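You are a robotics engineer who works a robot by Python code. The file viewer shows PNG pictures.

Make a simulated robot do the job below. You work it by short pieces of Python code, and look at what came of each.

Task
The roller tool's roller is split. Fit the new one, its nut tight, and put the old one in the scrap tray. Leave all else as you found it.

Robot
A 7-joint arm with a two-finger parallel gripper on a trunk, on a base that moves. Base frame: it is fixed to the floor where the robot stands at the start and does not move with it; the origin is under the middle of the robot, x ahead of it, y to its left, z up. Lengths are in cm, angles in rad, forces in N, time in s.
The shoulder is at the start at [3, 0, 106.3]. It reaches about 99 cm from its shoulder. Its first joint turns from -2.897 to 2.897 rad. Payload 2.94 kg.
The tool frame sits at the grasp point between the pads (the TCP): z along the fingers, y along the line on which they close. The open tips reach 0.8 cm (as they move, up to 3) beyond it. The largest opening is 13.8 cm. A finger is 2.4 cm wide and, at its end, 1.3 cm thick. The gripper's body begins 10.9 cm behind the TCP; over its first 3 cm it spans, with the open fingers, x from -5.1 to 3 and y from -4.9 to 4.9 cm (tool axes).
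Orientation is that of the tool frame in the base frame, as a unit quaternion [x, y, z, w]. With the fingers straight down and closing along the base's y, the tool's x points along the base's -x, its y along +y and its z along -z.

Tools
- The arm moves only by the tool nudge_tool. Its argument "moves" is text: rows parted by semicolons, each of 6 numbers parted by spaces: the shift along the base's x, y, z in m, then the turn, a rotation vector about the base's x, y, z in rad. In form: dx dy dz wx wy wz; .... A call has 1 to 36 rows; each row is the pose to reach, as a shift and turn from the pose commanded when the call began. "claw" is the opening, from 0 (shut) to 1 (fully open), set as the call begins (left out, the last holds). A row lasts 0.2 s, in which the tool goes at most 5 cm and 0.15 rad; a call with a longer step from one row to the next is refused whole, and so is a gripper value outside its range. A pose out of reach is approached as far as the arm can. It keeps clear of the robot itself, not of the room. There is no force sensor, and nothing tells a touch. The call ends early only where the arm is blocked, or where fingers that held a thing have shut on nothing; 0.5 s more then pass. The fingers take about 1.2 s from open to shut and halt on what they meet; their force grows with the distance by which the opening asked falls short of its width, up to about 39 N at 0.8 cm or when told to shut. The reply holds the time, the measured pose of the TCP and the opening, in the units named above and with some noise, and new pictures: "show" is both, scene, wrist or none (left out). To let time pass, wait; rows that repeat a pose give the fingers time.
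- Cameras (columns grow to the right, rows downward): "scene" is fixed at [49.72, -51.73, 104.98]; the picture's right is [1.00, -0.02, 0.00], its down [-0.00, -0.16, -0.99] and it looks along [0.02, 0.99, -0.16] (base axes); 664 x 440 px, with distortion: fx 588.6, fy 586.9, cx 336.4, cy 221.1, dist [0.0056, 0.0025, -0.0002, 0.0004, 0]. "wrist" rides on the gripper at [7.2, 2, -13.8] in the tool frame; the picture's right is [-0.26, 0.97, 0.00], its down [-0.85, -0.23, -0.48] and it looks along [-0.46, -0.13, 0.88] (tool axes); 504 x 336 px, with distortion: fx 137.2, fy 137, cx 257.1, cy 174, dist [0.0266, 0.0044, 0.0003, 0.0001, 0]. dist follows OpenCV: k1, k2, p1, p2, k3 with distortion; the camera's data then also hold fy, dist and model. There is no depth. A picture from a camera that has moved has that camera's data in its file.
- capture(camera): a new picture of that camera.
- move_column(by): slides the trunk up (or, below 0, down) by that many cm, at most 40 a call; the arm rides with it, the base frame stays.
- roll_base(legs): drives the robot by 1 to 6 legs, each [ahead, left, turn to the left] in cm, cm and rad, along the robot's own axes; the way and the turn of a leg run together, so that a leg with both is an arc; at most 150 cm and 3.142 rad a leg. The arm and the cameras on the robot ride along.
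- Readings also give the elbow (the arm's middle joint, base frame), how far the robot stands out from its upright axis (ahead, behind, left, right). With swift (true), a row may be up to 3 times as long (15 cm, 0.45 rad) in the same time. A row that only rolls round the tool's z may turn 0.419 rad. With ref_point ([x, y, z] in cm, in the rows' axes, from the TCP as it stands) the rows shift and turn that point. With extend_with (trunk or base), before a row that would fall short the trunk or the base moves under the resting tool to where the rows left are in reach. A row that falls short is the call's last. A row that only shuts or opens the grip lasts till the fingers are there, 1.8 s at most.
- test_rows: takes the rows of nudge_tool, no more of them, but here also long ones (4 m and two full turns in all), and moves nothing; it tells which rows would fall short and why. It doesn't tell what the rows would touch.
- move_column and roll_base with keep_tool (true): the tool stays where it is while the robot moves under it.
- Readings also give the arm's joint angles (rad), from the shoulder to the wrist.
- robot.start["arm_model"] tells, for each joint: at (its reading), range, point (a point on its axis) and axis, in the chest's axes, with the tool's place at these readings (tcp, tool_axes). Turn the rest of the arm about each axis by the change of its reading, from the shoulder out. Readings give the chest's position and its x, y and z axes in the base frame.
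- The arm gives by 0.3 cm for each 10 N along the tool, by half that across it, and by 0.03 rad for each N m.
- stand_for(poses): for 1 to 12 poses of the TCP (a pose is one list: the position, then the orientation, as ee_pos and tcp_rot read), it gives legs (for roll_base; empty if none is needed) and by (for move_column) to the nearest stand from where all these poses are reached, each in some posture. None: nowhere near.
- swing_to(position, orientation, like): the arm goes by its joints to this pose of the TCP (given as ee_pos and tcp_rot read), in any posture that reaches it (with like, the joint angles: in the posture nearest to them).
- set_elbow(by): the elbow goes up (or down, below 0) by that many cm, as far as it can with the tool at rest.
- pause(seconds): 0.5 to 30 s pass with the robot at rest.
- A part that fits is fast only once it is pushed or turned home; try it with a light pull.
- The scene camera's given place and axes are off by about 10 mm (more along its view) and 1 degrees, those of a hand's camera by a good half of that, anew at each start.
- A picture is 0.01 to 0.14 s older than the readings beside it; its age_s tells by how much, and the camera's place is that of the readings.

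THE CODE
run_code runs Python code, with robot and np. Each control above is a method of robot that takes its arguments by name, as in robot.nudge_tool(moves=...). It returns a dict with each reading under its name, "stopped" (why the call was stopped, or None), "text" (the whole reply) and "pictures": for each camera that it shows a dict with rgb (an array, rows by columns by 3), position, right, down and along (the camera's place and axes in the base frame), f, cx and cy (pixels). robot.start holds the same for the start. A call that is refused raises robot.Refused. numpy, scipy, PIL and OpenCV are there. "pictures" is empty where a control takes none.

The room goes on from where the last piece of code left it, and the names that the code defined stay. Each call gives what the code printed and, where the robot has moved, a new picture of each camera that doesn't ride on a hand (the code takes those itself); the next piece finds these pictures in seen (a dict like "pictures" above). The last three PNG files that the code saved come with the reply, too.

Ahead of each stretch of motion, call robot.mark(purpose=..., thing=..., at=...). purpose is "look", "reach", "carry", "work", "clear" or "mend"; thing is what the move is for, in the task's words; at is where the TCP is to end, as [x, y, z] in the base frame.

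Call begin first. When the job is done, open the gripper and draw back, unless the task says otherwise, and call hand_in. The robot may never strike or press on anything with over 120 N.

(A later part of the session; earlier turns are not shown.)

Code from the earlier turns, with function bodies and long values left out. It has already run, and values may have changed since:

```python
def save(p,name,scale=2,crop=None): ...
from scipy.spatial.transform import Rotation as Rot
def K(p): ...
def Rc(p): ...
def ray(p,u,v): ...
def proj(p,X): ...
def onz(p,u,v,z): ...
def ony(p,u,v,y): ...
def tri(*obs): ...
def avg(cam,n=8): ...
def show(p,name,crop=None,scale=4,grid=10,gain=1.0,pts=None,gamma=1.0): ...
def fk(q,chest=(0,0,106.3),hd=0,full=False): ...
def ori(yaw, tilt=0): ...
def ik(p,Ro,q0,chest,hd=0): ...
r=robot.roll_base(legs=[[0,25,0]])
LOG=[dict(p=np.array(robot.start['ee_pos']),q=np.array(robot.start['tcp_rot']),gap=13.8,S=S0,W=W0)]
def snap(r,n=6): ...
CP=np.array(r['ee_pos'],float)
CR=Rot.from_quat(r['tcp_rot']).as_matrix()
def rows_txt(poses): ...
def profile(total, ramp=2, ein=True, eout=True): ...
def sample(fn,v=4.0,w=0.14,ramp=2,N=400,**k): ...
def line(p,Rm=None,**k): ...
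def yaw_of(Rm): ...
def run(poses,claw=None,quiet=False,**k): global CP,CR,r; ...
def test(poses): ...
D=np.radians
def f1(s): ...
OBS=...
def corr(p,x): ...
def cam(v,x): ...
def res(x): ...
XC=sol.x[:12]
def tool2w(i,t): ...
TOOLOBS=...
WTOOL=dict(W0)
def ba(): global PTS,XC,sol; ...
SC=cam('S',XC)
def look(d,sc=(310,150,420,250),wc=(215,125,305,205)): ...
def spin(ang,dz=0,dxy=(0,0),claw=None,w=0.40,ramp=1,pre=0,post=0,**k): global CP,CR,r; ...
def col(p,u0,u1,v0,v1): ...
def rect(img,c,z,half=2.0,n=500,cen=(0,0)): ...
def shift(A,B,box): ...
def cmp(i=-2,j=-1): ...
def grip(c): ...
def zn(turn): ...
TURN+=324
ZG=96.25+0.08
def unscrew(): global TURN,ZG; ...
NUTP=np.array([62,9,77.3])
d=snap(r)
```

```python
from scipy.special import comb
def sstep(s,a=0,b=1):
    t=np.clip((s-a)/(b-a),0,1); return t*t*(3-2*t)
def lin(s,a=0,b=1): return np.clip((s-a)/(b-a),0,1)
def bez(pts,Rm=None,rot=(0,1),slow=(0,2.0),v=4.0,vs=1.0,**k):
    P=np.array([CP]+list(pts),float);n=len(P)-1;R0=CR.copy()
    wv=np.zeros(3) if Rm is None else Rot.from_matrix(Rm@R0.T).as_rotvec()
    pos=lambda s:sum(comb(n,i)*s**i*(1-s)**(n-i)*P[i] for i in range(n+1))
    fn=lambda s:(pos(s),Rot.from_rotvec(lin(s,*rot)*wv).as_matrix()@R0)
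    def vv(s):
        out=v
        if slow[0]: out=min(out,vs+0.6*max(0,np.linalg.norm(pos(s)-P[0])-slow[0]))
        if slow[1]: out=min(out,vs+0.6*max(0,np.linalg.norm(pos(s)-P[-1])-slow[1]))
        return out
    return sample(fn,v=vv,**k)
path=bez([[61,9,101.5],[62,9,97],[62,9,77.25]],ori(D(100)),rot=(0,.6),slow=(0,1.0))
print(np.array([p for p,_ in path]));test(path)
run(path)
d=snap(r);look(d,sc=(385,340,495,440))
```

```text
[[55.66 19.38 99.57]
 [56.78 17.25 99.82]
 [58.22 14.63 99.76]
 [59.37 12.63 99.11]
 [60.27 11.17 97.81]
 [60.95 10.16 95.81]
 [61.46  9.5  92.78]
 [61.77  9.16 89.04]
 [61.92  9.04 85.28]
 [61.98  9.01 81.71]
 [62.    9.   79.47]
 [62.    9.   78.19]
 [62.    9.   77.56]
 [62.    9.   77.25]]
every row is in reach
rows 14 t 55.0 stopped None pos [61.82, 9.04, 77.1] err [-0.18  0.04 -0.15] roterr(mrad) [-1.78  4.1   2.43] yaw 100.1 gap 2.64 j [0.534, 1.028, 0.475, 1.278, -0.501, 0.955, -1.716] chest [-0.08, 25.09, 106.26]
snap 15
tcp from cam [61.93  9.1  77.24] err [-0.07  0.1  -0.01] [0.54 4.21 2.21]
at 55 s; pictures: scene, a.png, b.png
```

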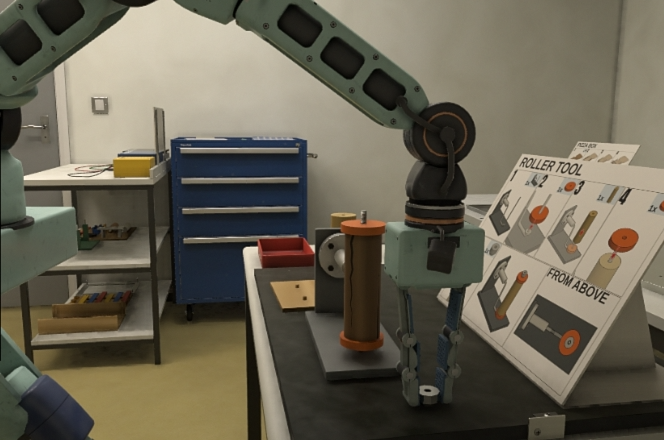

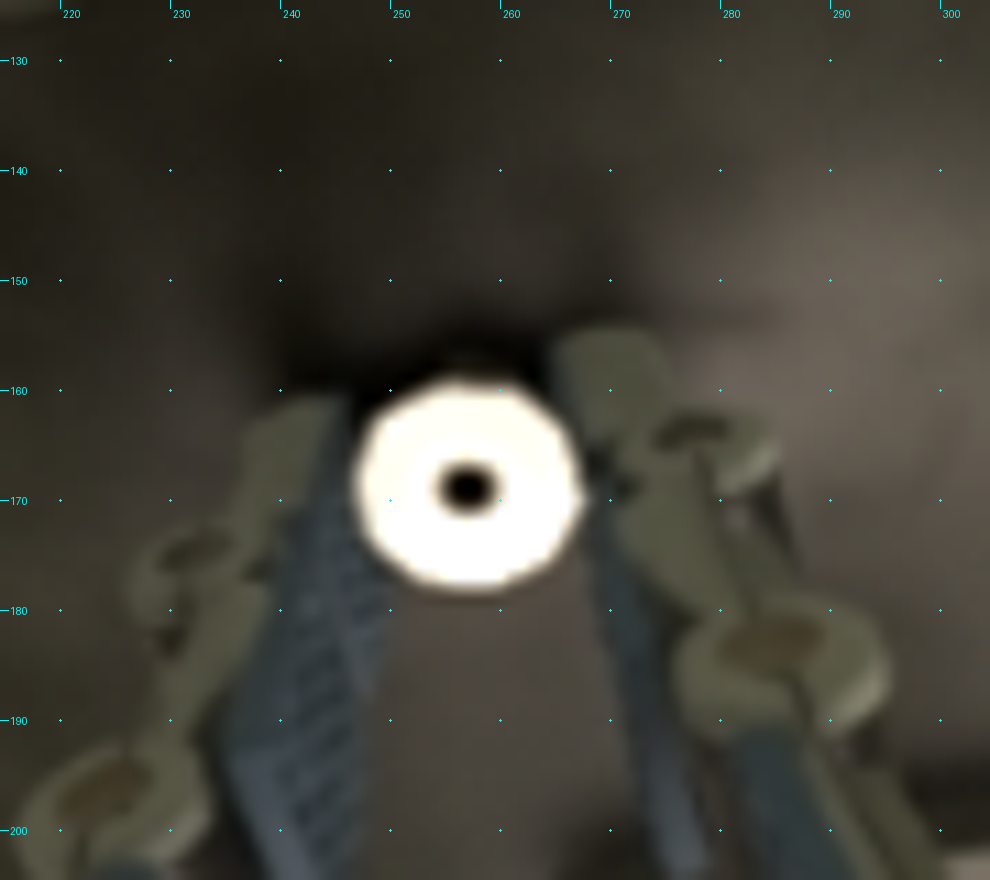

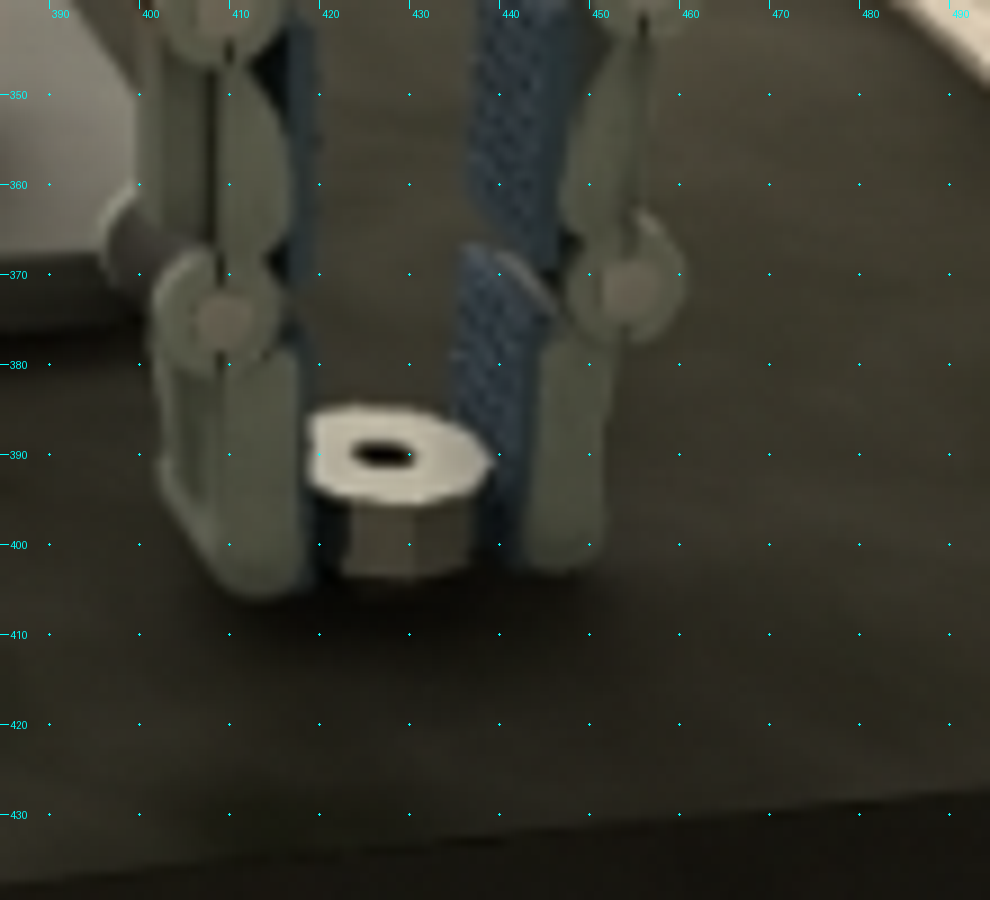

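```python
print(proj(SC,CP+[0,0,-1.87]))
show(d['W'],'a.png',scale=2.5,grid=20,gain=1.3)
show(d['S'],'b.png',(395,370,465,425),scale=14,gain=3.5)
show(d['W'],'c.png',(230,160,380,260),scale=8,gain=1.5)
```

```text
[[428.93 389.61]]
at 55 s; pictures: a.png, b.png, c.png
```

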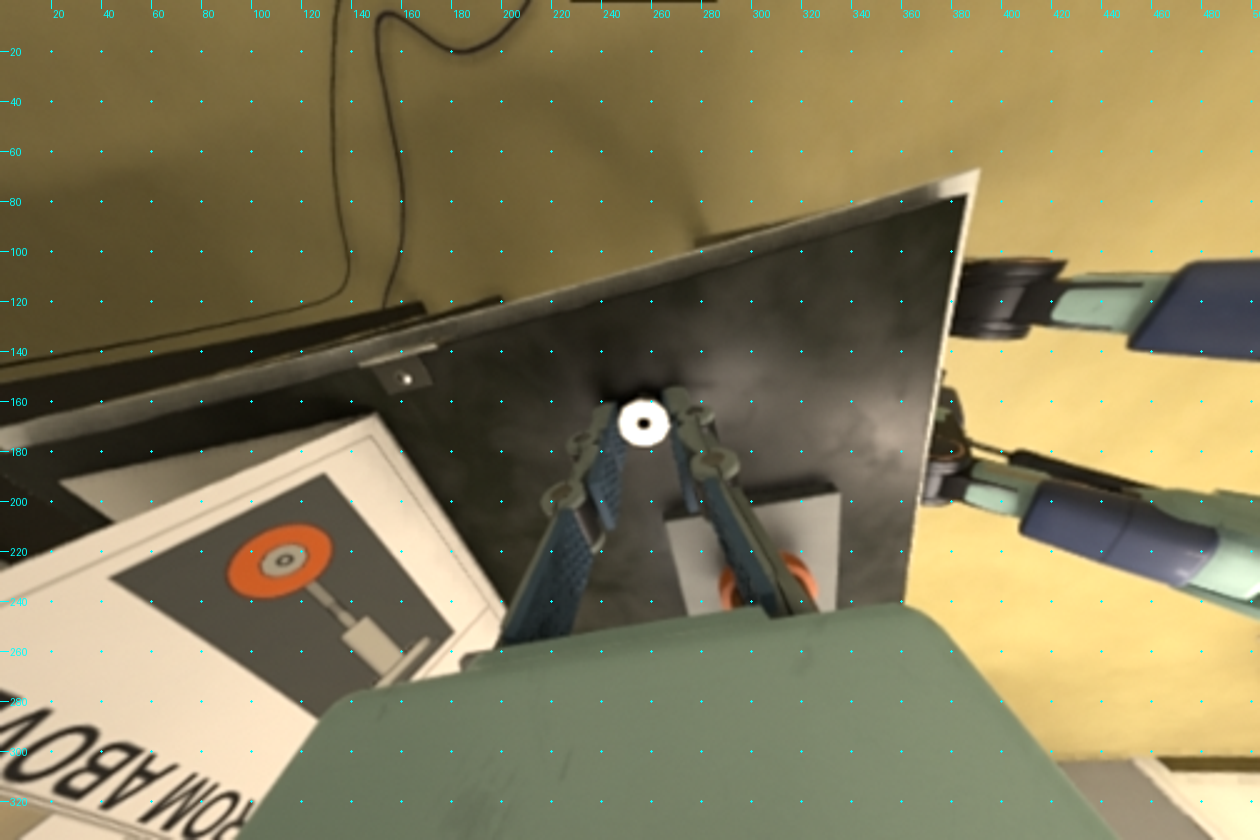

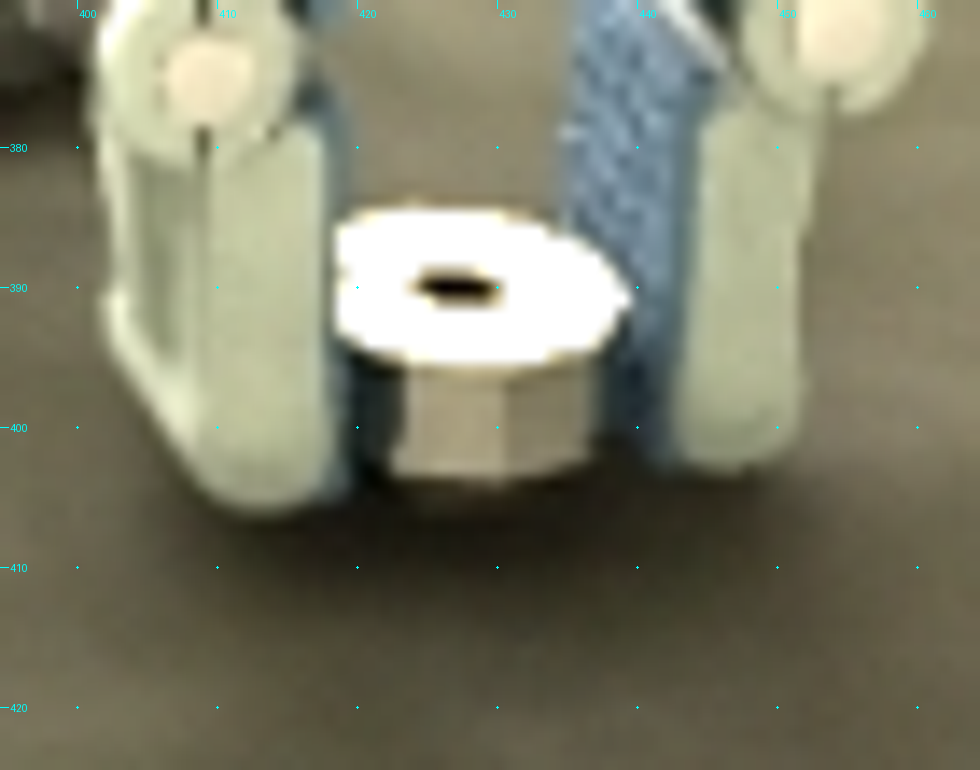

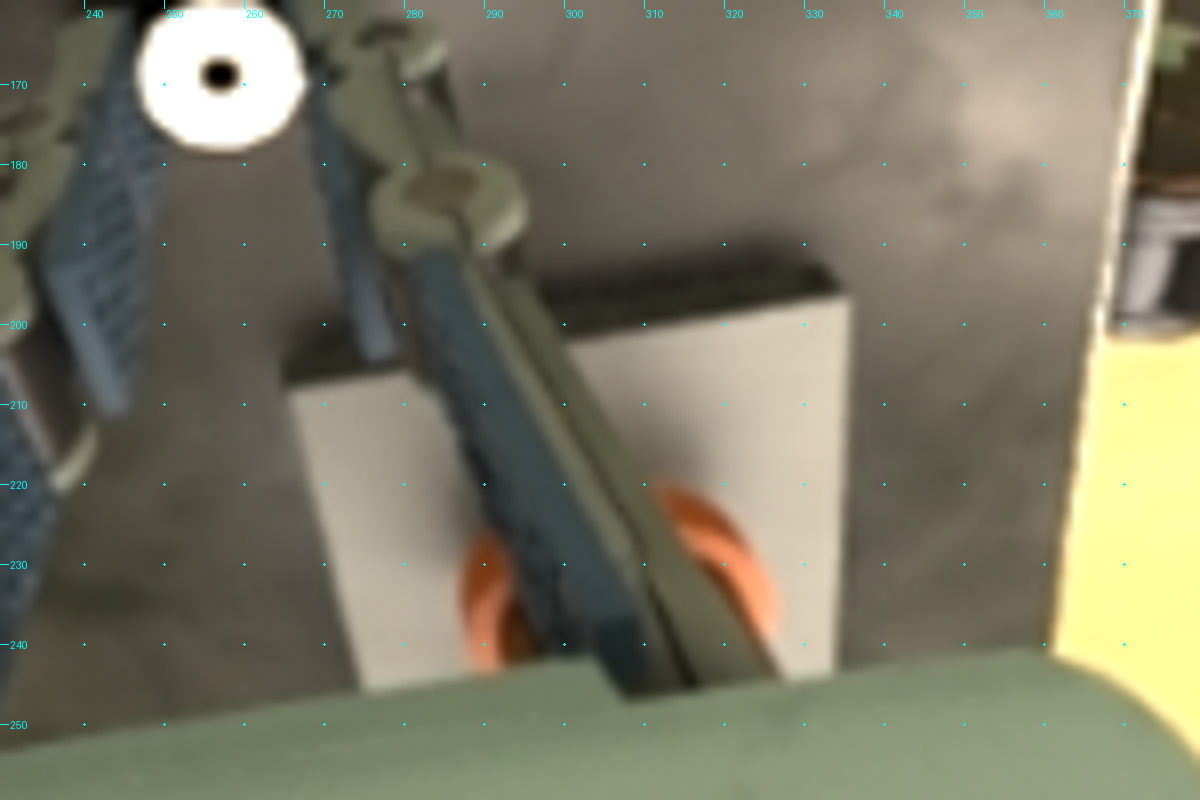

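```python
OBS['sNR'][15]=(265.3,208.3);OBS['sNL'][15]=(335.9,196.2)
OBS['sNLb']={'S':(325.3,380),15:(332.3,192.2)}
del OBS['mNL']
LOG[15]['p']=np.array([61.92,9.04,77.22]); LOG[5]['p']=np.array([55.1,20.5,96.2])
TOOLOBS+=[(15,(0.05,0,1.87),(427.1,390.0)),(5,(0.04,0,1.87),(363.5,210.4))]
ba();SC=cam('S',XC); WC=corr(WTOOL,XC[6:12])
zt=min(PTS['sNLb'][2]+3.46-0.15,77.0); print(zt)
run(line([62,9,max(zt,76.7)],v=.4,ramp=0))
d=snap(r);print(shift(LOG[-2]['S'],d['S'],(418,382,442,404)))
```

```text
[ 0.09 -0.14 -2.11] [-0.28  0.24 -0.33] [-0.08 -0.2  -0.96] [-0.12  0.27 -0.16] 0.6641629486921753
bNL [43.14 41.64 74.58]
bFL [39.54 58.48 74.47]
bNR [59.92 45.11 74.78]
bFR [56.24 61.9  74.67]
peg1 [46.82 46.53 74.77]
peg2 [55.26 47.22 74.95]
peg3 [45.19 54.26 74.82]
sNL [50.35 14.9  75.01]
sNR [61.19 16.37 75.04]
sFL [47.04 38.55 75.01]
uNL [48.84 37.28 88.89]
tNL [36.62 75.47 75.99]
tNR [48.1  77.54 75.75]
mFL [35.03 72.06 73.76]
tFL [33.42 94.82 75.94]
tFR [45.13 95.85 76.21]
newtop [53.76 54.56 88.53]
nut [55.17 20.55 94.31]
sFR [57.77 40.05 75.12]
sNLb [50.32 15.02 73.83]
[[-0.01  0.02 -0.03 -0.6   0.82  0.16]
 [-0.03  0.02  0.02 -0.2  -1.98  1.25]
 [-0.05 -0.04 -0.04  0.66 -1.14  0.56]
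 [-0.02  0.08  0.04 -1.42  0.08 -4.12]
 [ 0.02  0.01 -0.05 -0.4   0.78  0.15]]
[ 2.3  -0.11 -1.45 -0.67  0.33 -0.21 -0.71  0.33  1.27 -0.7   1.37 -0.13 -2.35  0.07]
77.0
rows 1 t 55.7 stopped None pos [61.97, 8.94, 76.98] err [-0.03 -0.06 -0.02] roterr(mrad) [1.04 4.35 1.15] yaw 100.1 gap 2.64 j [0.532, 1.033, 0.473, 1.272, -0.501, 0.955, -1.717] chest [-0.09, 25.09, 106.26]
snap 16
[0.82 1.48]
at 56 s; pictures: scene
```

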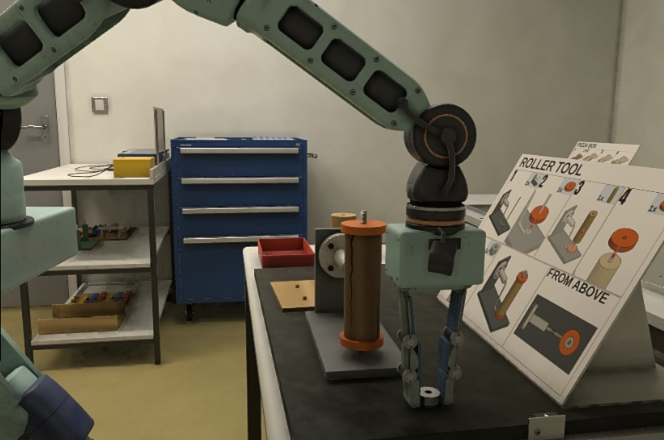

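```python
run(line([62,9,76.8],v=.4,ramp=0))
d=snap(r);sh=shift(LOG[-2]['S'],d['S'],(418,382,442,404));print(sh)
if sh[1]<1.0:
    robot.mark(purpose='clear',thing='the nut',at=CP.tolist())
    grip(0.33)
    d=snap(r);print(shift(LOG[-2]['S'],d['S'],(422,386,436,398)))
look(d,sc=(385,340,495,440))
```

```text
rows 1 t 56.0 stopped None pos [61.96, 8.94, 76.98] err [-0.04 -0.06  0.18] roterr(mrad) [-0.25  2.82  1.15] yaw 100.1 gap 2.64 j [0.532, 1.033, 0.473, 1.272, -0.501, 0.953, -1.716] chest [-0.12, 25.1, 106.27]
snap 17
[-0.03  0.01]
rows 1 t 56.8 stopped None pos [61.94, 9.06, 76.77] err [-0.06  0.06 -0.03] roterr(mrad) [-0.25  2.82  1.15] yaw 100.1 gap 4.51 j [0.531, 1.035, 0.471, 1.274, -0.503, 0.949, -1.716] chest [-0.08, 25.09, 106.25]
snap 18
[ 0.03 -0.  ]
tcp from cam [62.07  9.05 76.81] err [0.07 0.05 0.01] [0.36 2.08 0.59]
at 57 s; pictures: scene, a.png, b.png
```

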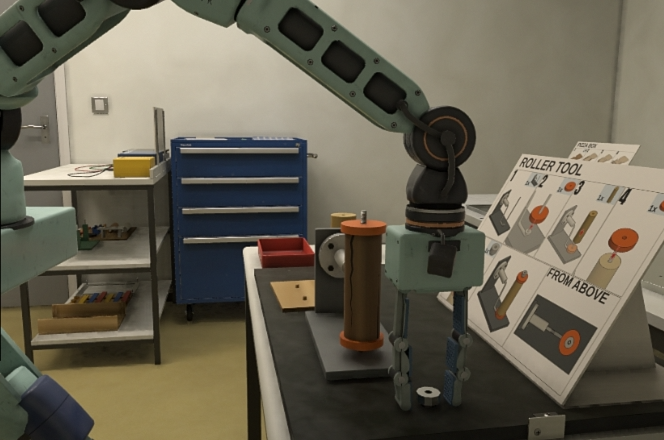

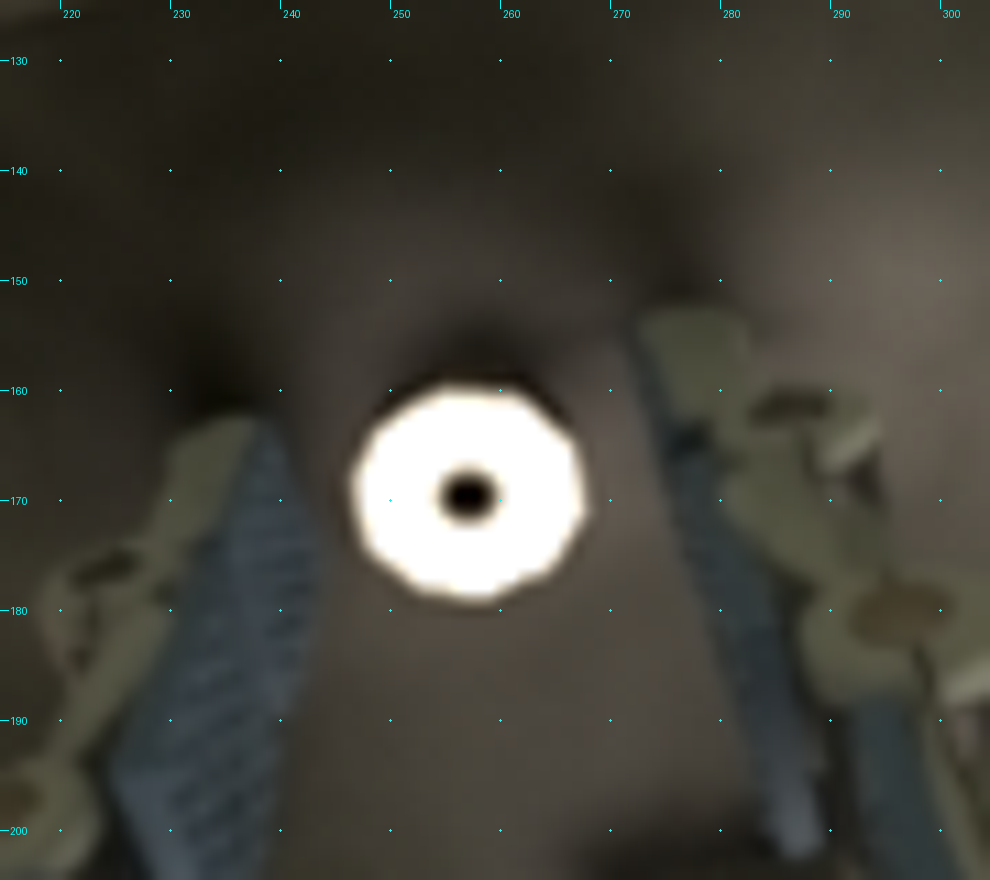

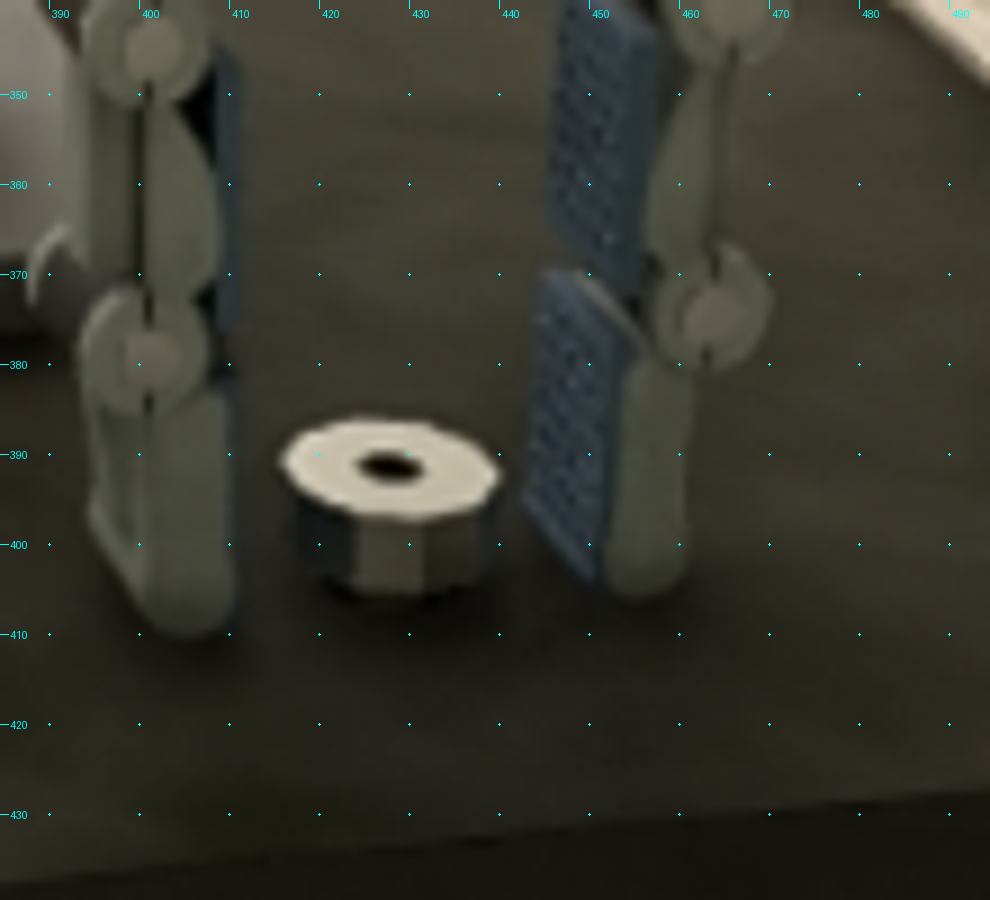

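```python
NUTP=np.array([62.0,9.0,77.0]);NUTR=CR.copy()
AXY=np.array([55.11,20.49])
robot.mark(purpose='reach',thing='the upper end cap',at=[*AXY,94.85])
path=bez([[62,9,96],[62,9,101],[*AXY,103],[*AXY,94.85]],ori(D(94)),slow=(0,1.0))
print(np.array([p for p,_ in path]))
run(path,claw=0.58)
d=snap(r);look(d,wc=(205,120,315,210))
```

```text
[[62.    9.   78.08]
 [62.    9.01 80.65]
 [61.96  9.06 84.49]
 [61.85  9.25 88.33]
 [61.56  9.73 92.13]
 [60.92 10.8  95.76]
 [59.64 12.93 98.65]
 [57.78 16.03 99.79]
 [56.06 18.9  98.77]
 [55.34 20.11 97.04]
 [55.15 20.43 95.81]
 [55.11 20.48 95.17]
 [55.11 20.49 94.85]]
rows 13 t 59.7 stopped None pos [55.02, 20.64, 94.85] err [-0.09  0.15  0.  ] roterr(mrad) [2.83 0.1  2.34] yaw 94.1 gap 7.99 j [0.492, 0.553, 0.567, 1.593, -0.321, 1.091, -1.491] chest [-0.08, 25.09, 106.26]
snap 19
tcp from cam [55.06 20.69 94.87] err [-0.05  0.2   0.02] [4.72 1.63 5.72]
at 60 s; pictures: scene, a.png, b.png
```

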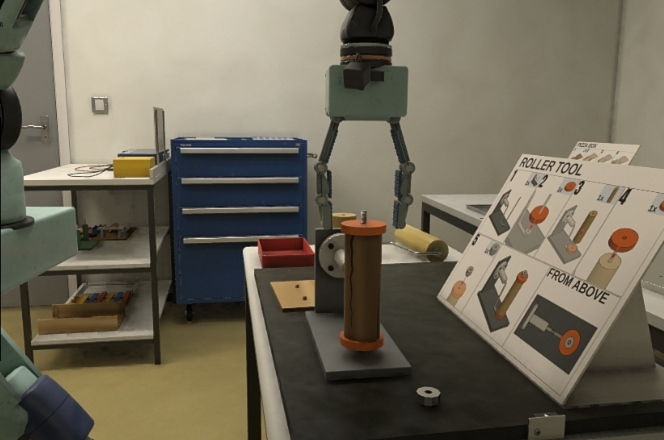

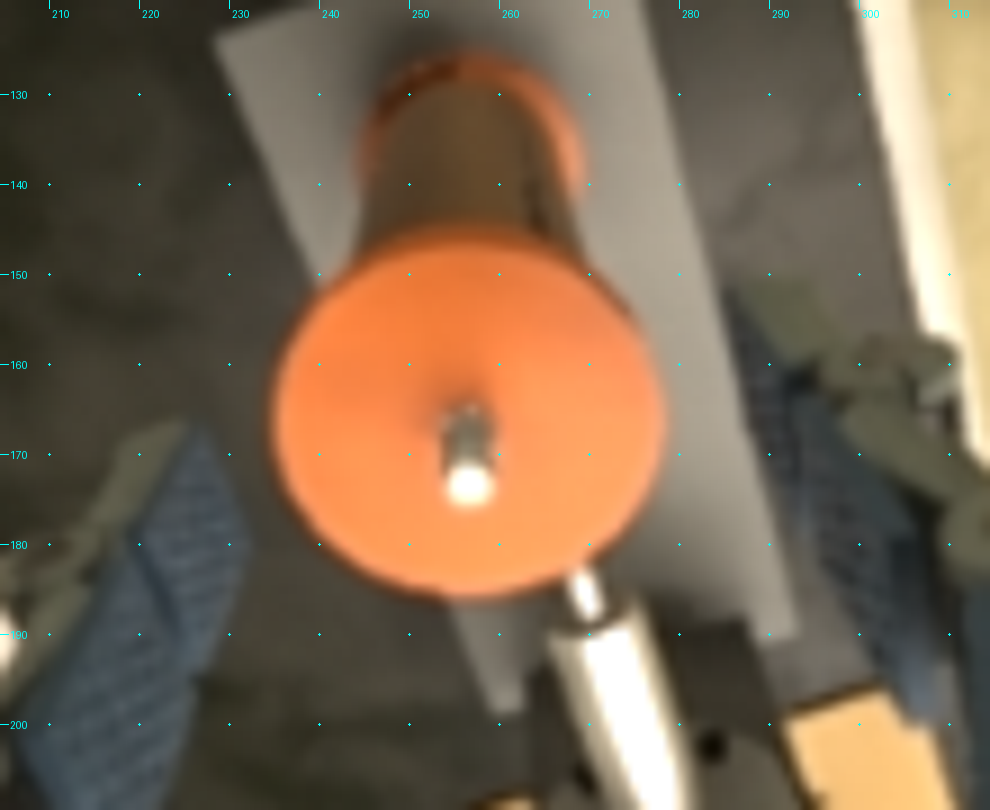

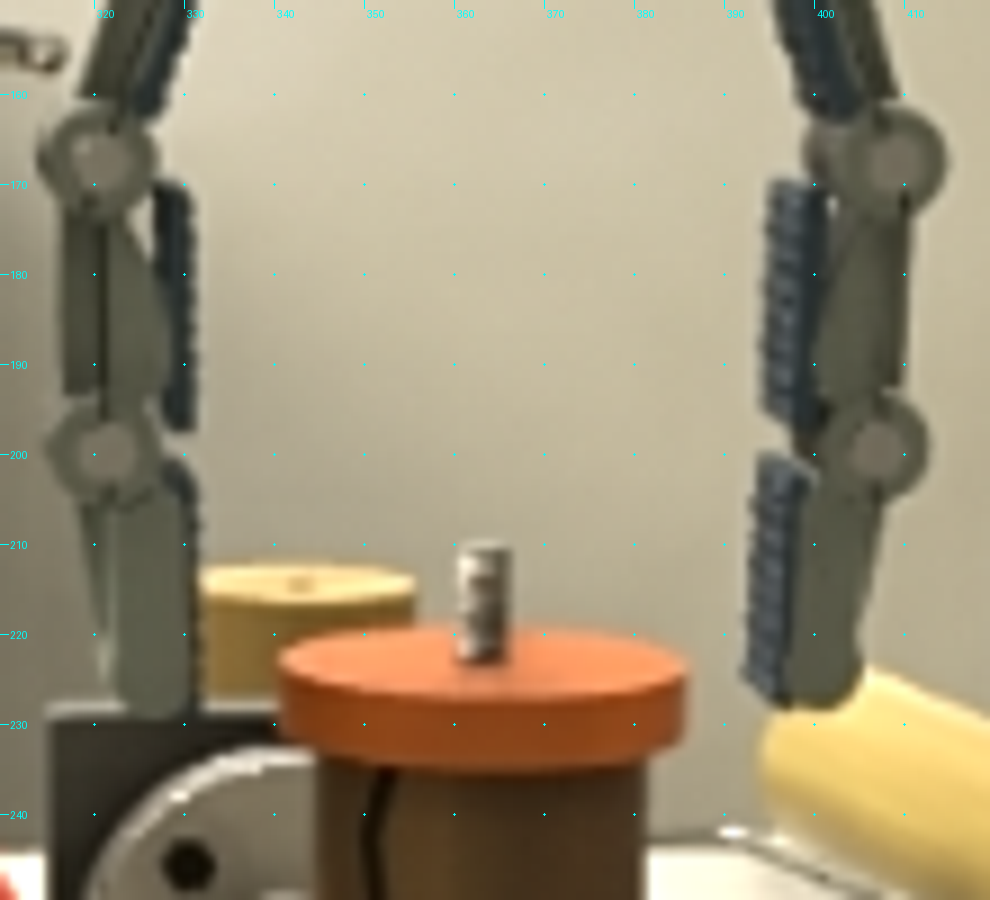

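```python
grip(0.0)
d=snap(r);CAPG=len(LOG)-1
CAPP=np.array([53.3,8,76.7])
robot.mark(purpose='carry',thing='the upper end cap',at=CAPP.tolist())
run(line(CP+[0,0,3.6],v=0.9))
d=snap(r);look(d,wc=(205,120,315,210))
show(LOG[CAPG]['S'],'c.png',(310,150,420,250),scale=9,gain=1.4)
```

```text
rows 1 t 60.9 stopped None pos [55.02, 20.64, 94.87] err [-0.09  0.15  0.02] roterr(mrad) [ 4.19  1.56 -3.31] yaw 93.8 gap 5.76 j [0.49, 0.553, 0.567, 1.592, -0.319, 1.091, -1.484] chest [-0.08, 25.09, 106.26]
snap 20
rows 6 t 62.4 stopped None pos [55.12, 20.47, 98.51] err [ 0.01 -0.02  0.06] roterr(mrad) [ 4.19  1.56 -3.31] yaw 93.8 gap 5.76 j [0.517, 0.524, 0.606, 1.541, -0.309, 1.175, -1.494] chest [0.05, 24.95, 106.45]
snap 21
tcp from cam [55.24 20.55 98.46] err [0.13 0.06 0.01] [ 4.58  0.45 -3.26]
at 62 s; pictures: scene, a.png, b.png, c.png
```

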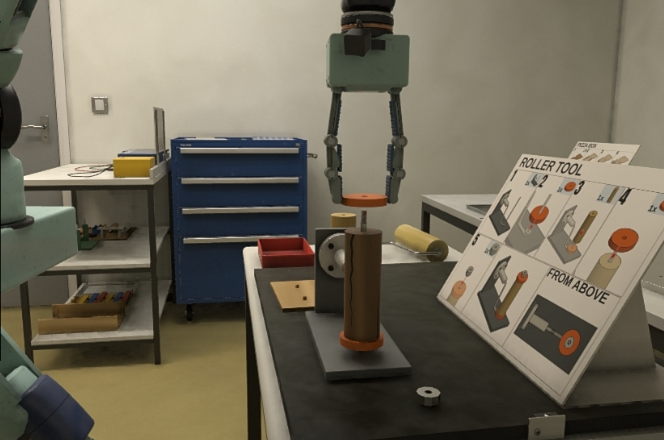

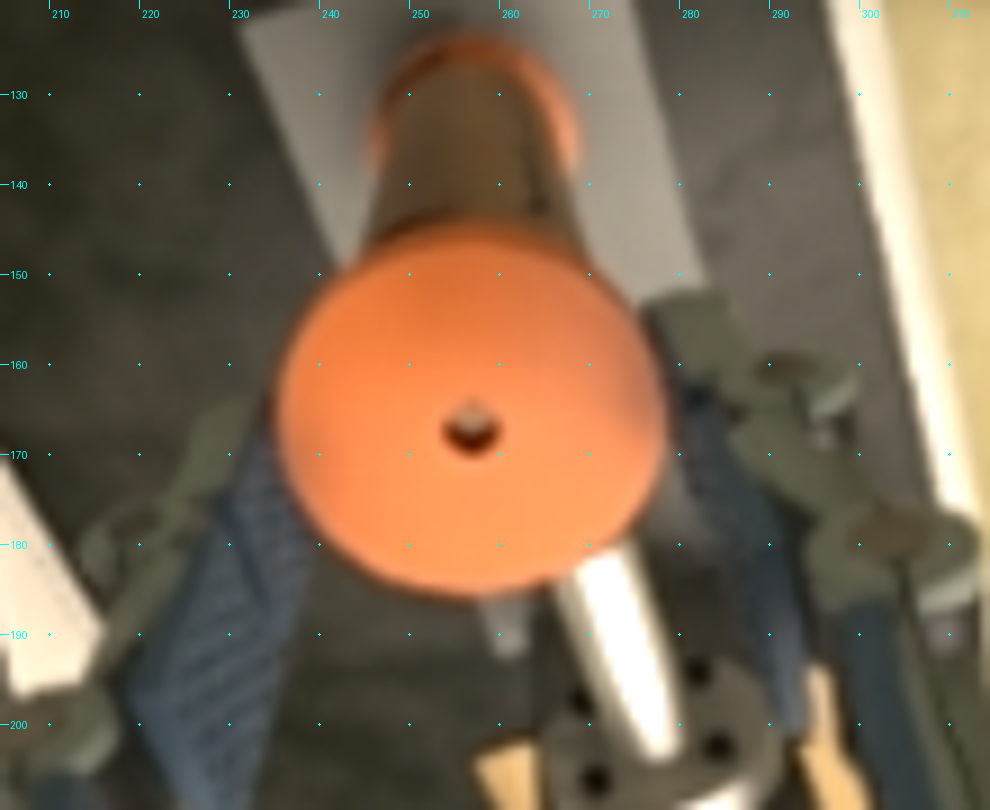

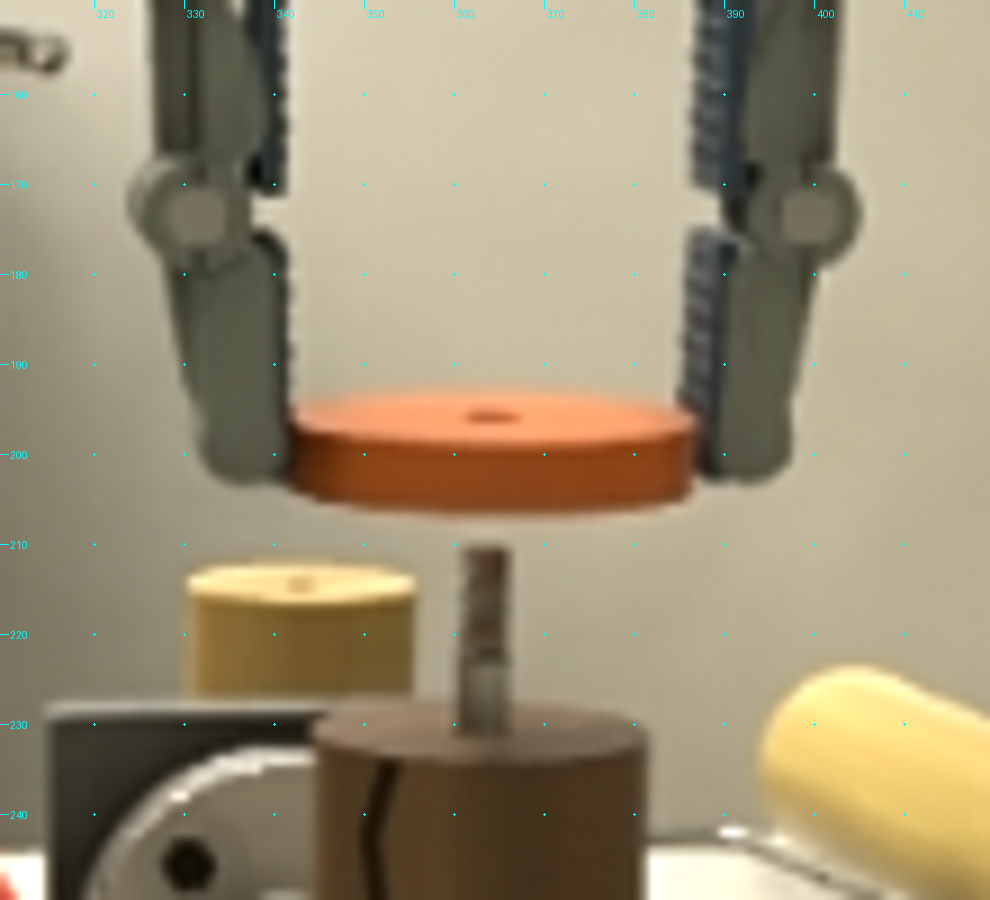

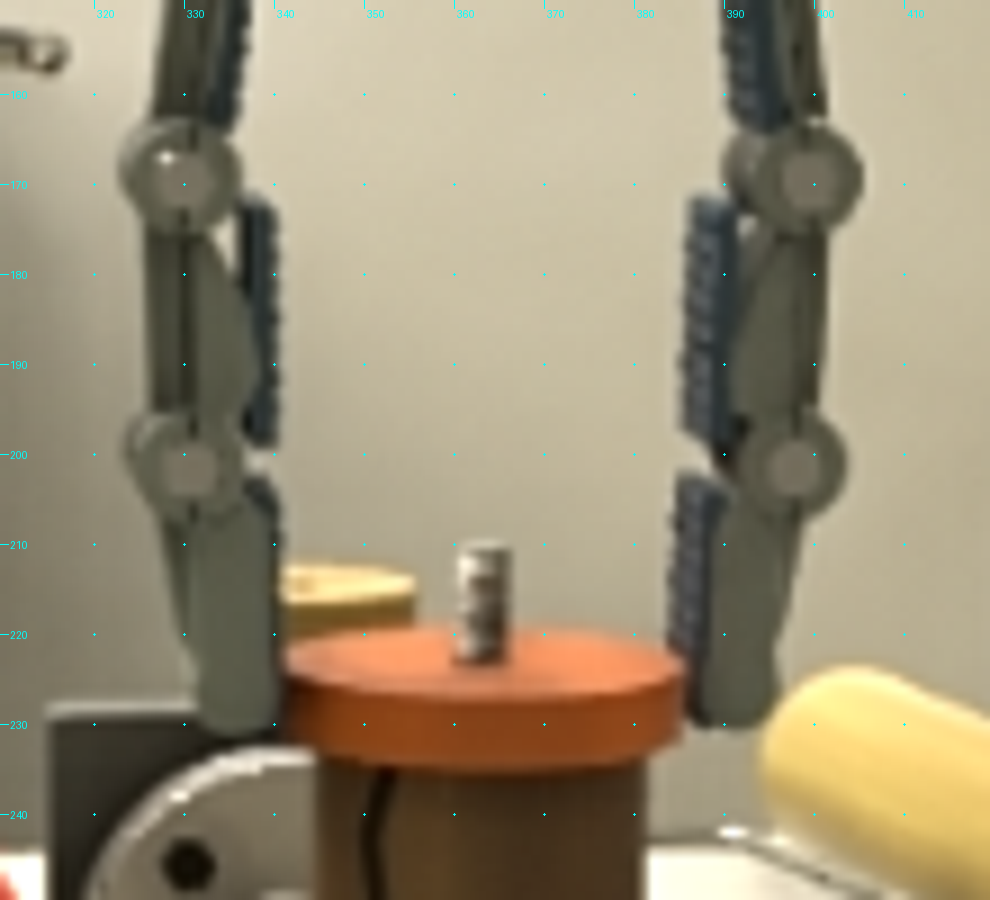

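```python
path=bez([[54.5,17,101],[53.3,8,103],[53.3,8,96],[53.3,8,76.65]],slow=(0,1.0))
print(np.array([p for p,_ in path]))
run(path)
d=snap(r);look(d,sc=(295,340,405,440),wc=(205,120,315,210))
```

```text
[[ 54.94  19.47  99.08]
 [ 54.6   17.24  99.98]
 [ 54.08  13.67 100.24]
 [ 53.66  10.66  98.39]
 [ 53.45   9.13  95.11]
 [ 53.36   8.46  91.53]
 [ 53.32   8.17  87.9 ]
 [ 53.31   8.04  84.26]
 [ 53.3    8.01  80.87]
 [ 53.3    8.    78.78]
 [ 53.3    8.    77.56]
 [ 53.3    8.    76.95]
 [ 53.3    8.    76.65]]
rows 13 t 65.2 stopped None pos [53.23, 7.99, 76.91] err [-0.07 -0.01  0.26] roterr(mrad) [ 1.36  1.46 -3.31] yaw 93.8 gap 5.76 j [0.618, 0.848, 0.414, 1.653, -0.464, 0.74, -1.623] chest [0.02, 24.97, 106.47]
snap 22
tcp from cam [53.39  8.08 76.8 ] err [0.09 0.08 0.15] [-0.6  -1.2  -2.23]
at 65 s; pictures: scene, a.png, b.png
```

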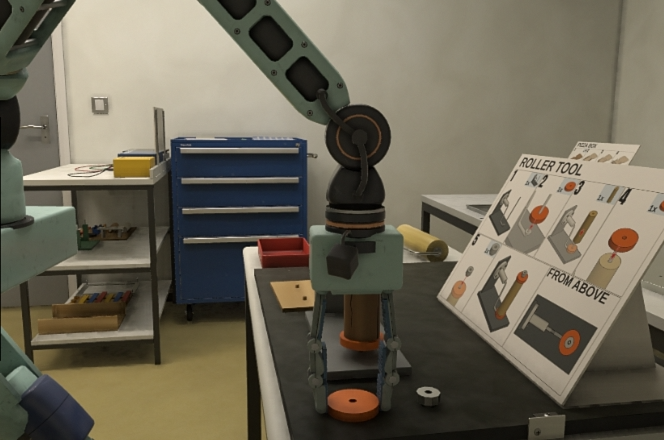

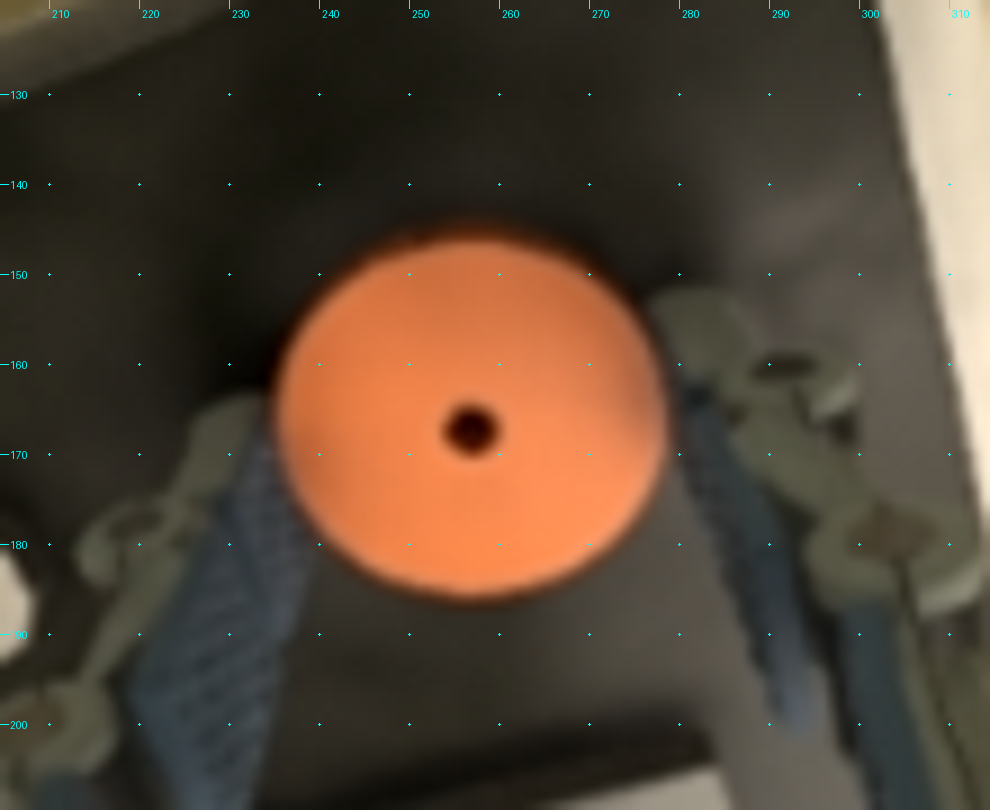

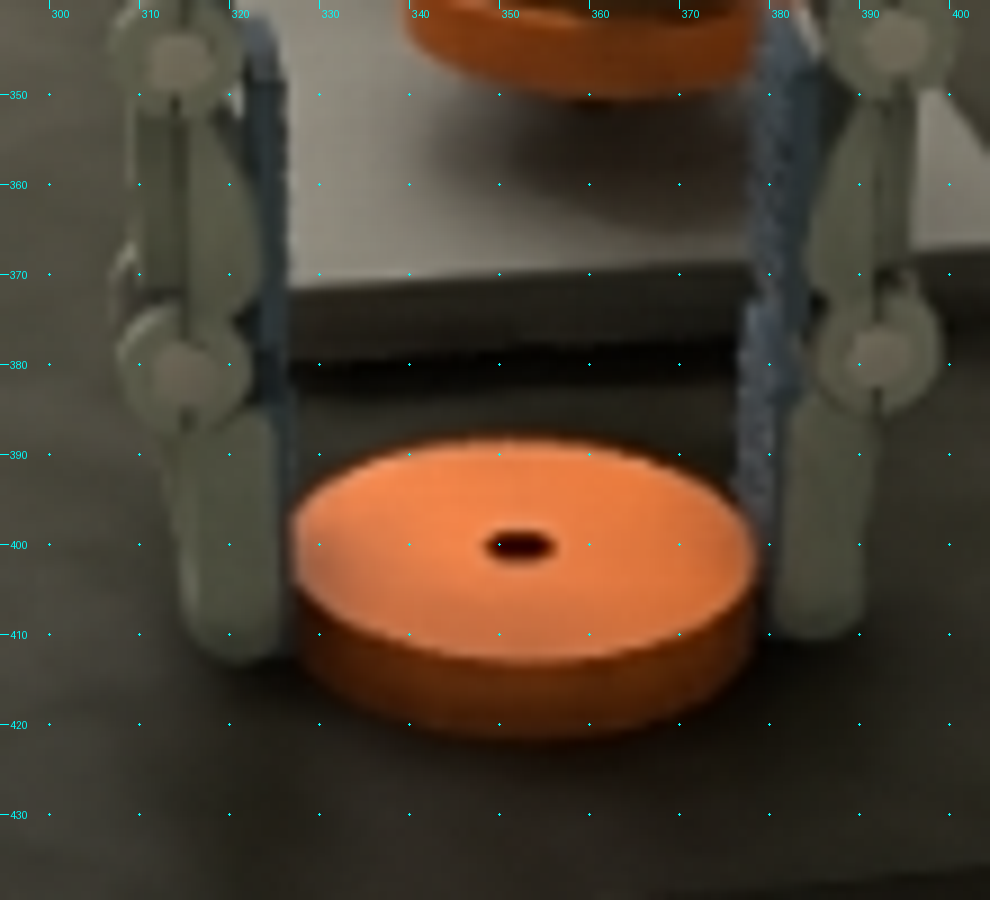

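```python
robot.mark(purpose='clear',thing='the upper end cap',at=CP.tolist())
grip(0.55)
d=snap(r);print(shift(LOG[-2]['S'],d['S'],(335,385,370,415)))
CAPP=np.array([53.3,8,76.83]);CAPR=CR.copy()
YT=D(99.4)
Rp=ori(YT,D(-45));Rt_=ori(YT,D(45))
Pp=np.array([*AXY,87.5])-1.8*Rp[:,2]
Pt=np.array([41.27,83.04,74.95])-1.8*Rt_[:,2]
print(Pp,Pt)
test([(CP+[0,0,20],CR),(Pp+[0,0,10],Rp),(Pp,Rp),(Pp+[0,0,18.5],Rp),(np.array([45,60,100]),ori(YT)),(Pt+[0,0,10],Rt_),(Pt,Rt_)])
q=np.array(r['joint angles'])
for p_,R_ in [(Pp+[0,0,10],Rp),(Pp,Rp),(Pp+[0,0,18.5],Rp),(np.array([45,60,100]),ori(YT)),(Pt+[0,0,10],Rt_),(Pt,Rt_)]:
    q,e=ik(p_,R_,q,(0,25,106.3));print(q,e,fk(q,(0,25,106.3),full=True)[2][[3,5]].tolist())
```

```text
rows 1 t 66.0 stopped None pos [53.29, 8.1, 76.43] err [-0.01  0.1  -0.22] roterr(mrad) [ 1.36  1.46 -3.31] yaw 93.8 gap 7.58 j [0.616, 0.852, 0.41, 1.655, -0.466, 0.735, -1.621] chest [0.06, 24.95, 106.45]
snap 23
[-0.13  0.02]
[54.9  21.75 88.77] [41.48 81.78 76.22]
every row is in reach
[-0.05  0.55  0.35  1.68 -0.98  1.34 -0.92] 0.0 [[24.33827385452929, 27.244599612940462, 135.40561705644208], [51.771591007569214, 40.71530343931667, 118.00978529134977]]
[-0.08  0.71  0.31  1.73 -1.07  1.22 -0.74] 0.0 [[28.777707730229984, 28.14981743115102, 131.4612059032898], [51.77172192670383, 40.71642608790863, 108.00876148947293]]
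[-0.04  0.44  0.37  1.57 -0.92  1.47 -1.09] 0.0 [[21.310822992232808, 26.9374061364664, 137.42004190775978], [51.77115745316155, 40.71457517286599, 126.51043306833068]]
[-0.25  0.6   0.69  1.41 -0.38  1.27 -0.77] 0.0 [[24.263837496868444, 32.56952448371427, 134.54963749295834], [45.010882299089914, 59.995313860559406, 127.19759795088297]]
[-0.14  1.11  0.97  1.52 -0.31  0.41 -0.92] 0.0 [[35.368183048023226, 32.45003635403691, 120.59272422147096], [44.62943297835281, 62.80743238781817, 105.44924576053012]]
[-0.18  1.3   0.91  1.47 -0.37  0.3  -1.  ] 0.0 [[37.22595067610954, 33.82084901270359, 113.93299289404634], [44.62920863063805, 62.80690609187119, 95.44876309642972]]
at 66 s; pictures: scene
```

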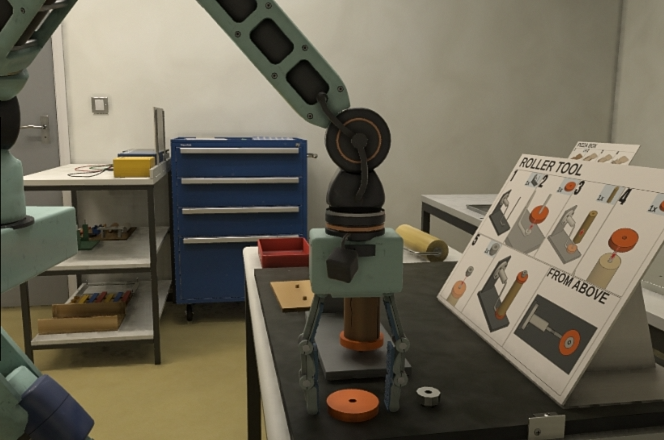

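```python
def cyl(c,rad,z0,z1):
    return np.array([[c[0]+rr*np.cos(t),c[1]+rr*np.sin(t),z] for rr in (rad,) for t in np.linspace(0,6.28,16) for z in np.linspace(z0,z1,max(2,int(z1-z0)+1))])
def seg(a,b,n=20): return np.linspace(a,b,n)
OB={'roller':cyl(AXY,2.33,77.6,91.65),'axle':cyl(AXY,.35,77,94.3),'new':cyl((53.76,54.5),2.33,74.5,88.5),
'upright':np.vstack([seg([48.8,37.2,z],[56.8,38.5,z]) for z in (80,85,88.9)]+[seg([54.1,27,86],[52.9,36,86]),seg([50,35.8,88.4],[56,36.8,88.4])]),
'card':np.vstack([seg([69.5+t*14,49+2*t,74+t*26],[75.5+t*14,7+2*t,74+t*26]) for t in np.linspace(0,1,8)]),
'tray':np.vstack([seg(PTS[a],PTS[b],25) for a,b in [('tNL','tNR'),('tNR','tFR'),('tFR','tFL'),('tFL','tNL')]]),
'nut':cyl((62,9),1.35,73.6,75.2),'cap':cyl((53.3,8),2.85,73.6,74.7)}
def clear(path,gap,skip=()):
    g=gap/2
    B=[([-3,-4.9,-17.8],[3,4.9,-10.9]),([-5.1,-1.9,-16.5],[-3,1.9,-11.3]),([3,0,-17],[9.8,4.2,-12.3]),([-4.2,-4.2,-32],[4.2,4.2,-17.8]),
       ([-1.2,g,-.5],[1.2,g+1.5,3]),([-1.2,-g-1.5,-.5],[1.2,-g,3]),([-1.5,g,-5.5],[1.5,g+2.4,0]),([-1.5,-g-2.4,-5.5],[1.5,-g,0]),([-1.2,min(g,2.8),-11],[1.2,max(g+2,4.4),-5.5]),([-1.2,-max(g+2,4.4),-11],[1.2,-min(g,2.8),-5.5])]
    out={}
    for k,P in OB.items():
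        if k in skip: continue
        best=(99,0)
        for i,(p,Rm) in enumerate(path):
            L=(P-p)@Rm
            dd=min(np.linalg.norm(np.maximum(np.maximum(np.array(a)-L,L-np.array(b)),0),axis=1).min() for a,b in B)
            if dd<best[0]: best=(round(float(dd),1),i)
        out[k]=best
    print(out); return min(v[0] for v in out.values())
path=bez([[53.3,8,95],[53.3,8,103],Pp+[0.3,-1,17],Pp+[0,0,9],Pp],Rp,rot=(.22,.8),slow=(0,1.0),vs=1.5)
print(np.array([p for p,_ in path]));c=clear(path,7.6)
if c>0.7:
    robot.mark(purpose='reach',thing='the old roller',at=Pp.tolist())
    run(path)
    d=snap(r);look(d,sc=(300,170,430,300),wc=(185,100,335,230))
```

```text
[[ 53.3    8.    77.96]
 [ 53.3    8.01  80.57]
 [ 53.31   8.1   84.49]
 [ 53.35   8.36  88.41]
 [ 53.44   8.96  92.28]
 [ 53.61  10.17  96.  ]
 [ 53.89  12.2   99.04]
 [ 54.21  14.65 100.56]
 [ 54.51  17.14 100.58]
 [ 54.74  19.29  99.19]
 [ 54.88  20.82  96.5 ]
 [ 54.91  21.59  92.77]
 [ 54.9   21.73  90.3 ]
 [ 54.9   21.74  89.26]
 [ 54.9   21.75  88.77]]
{'roller': (1.5, 14), 'axle': (3.3, 10), 'new': (17.2, 14), 'upright': (5.6, 14), 'card': (16.1, 0), 'tray': (44.5, 14), 'nut': (2.1, 0), 'cap': (1.0, 0)}
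rows 15 t 69.5 stopped None pos [54.93, 21.85, 88.8] err [0.03 0.1  0.03] roterr(mrad) [ 3.28  3.54 -4.47] yaw 99.1 gap 7.58 j [-0.038, 0.723, 0.372, 1.726, -1.098, 1.253, -0.726] chest [0.06, 24.95, 106.43]
snap 24
tcp from cam [54.98 22.03 88.7 ] err [ 0.08  0.29 -0.07] [ 4.8   4.68 -2.26]
at 69 s; pictures: scene, a.png, b.png
```

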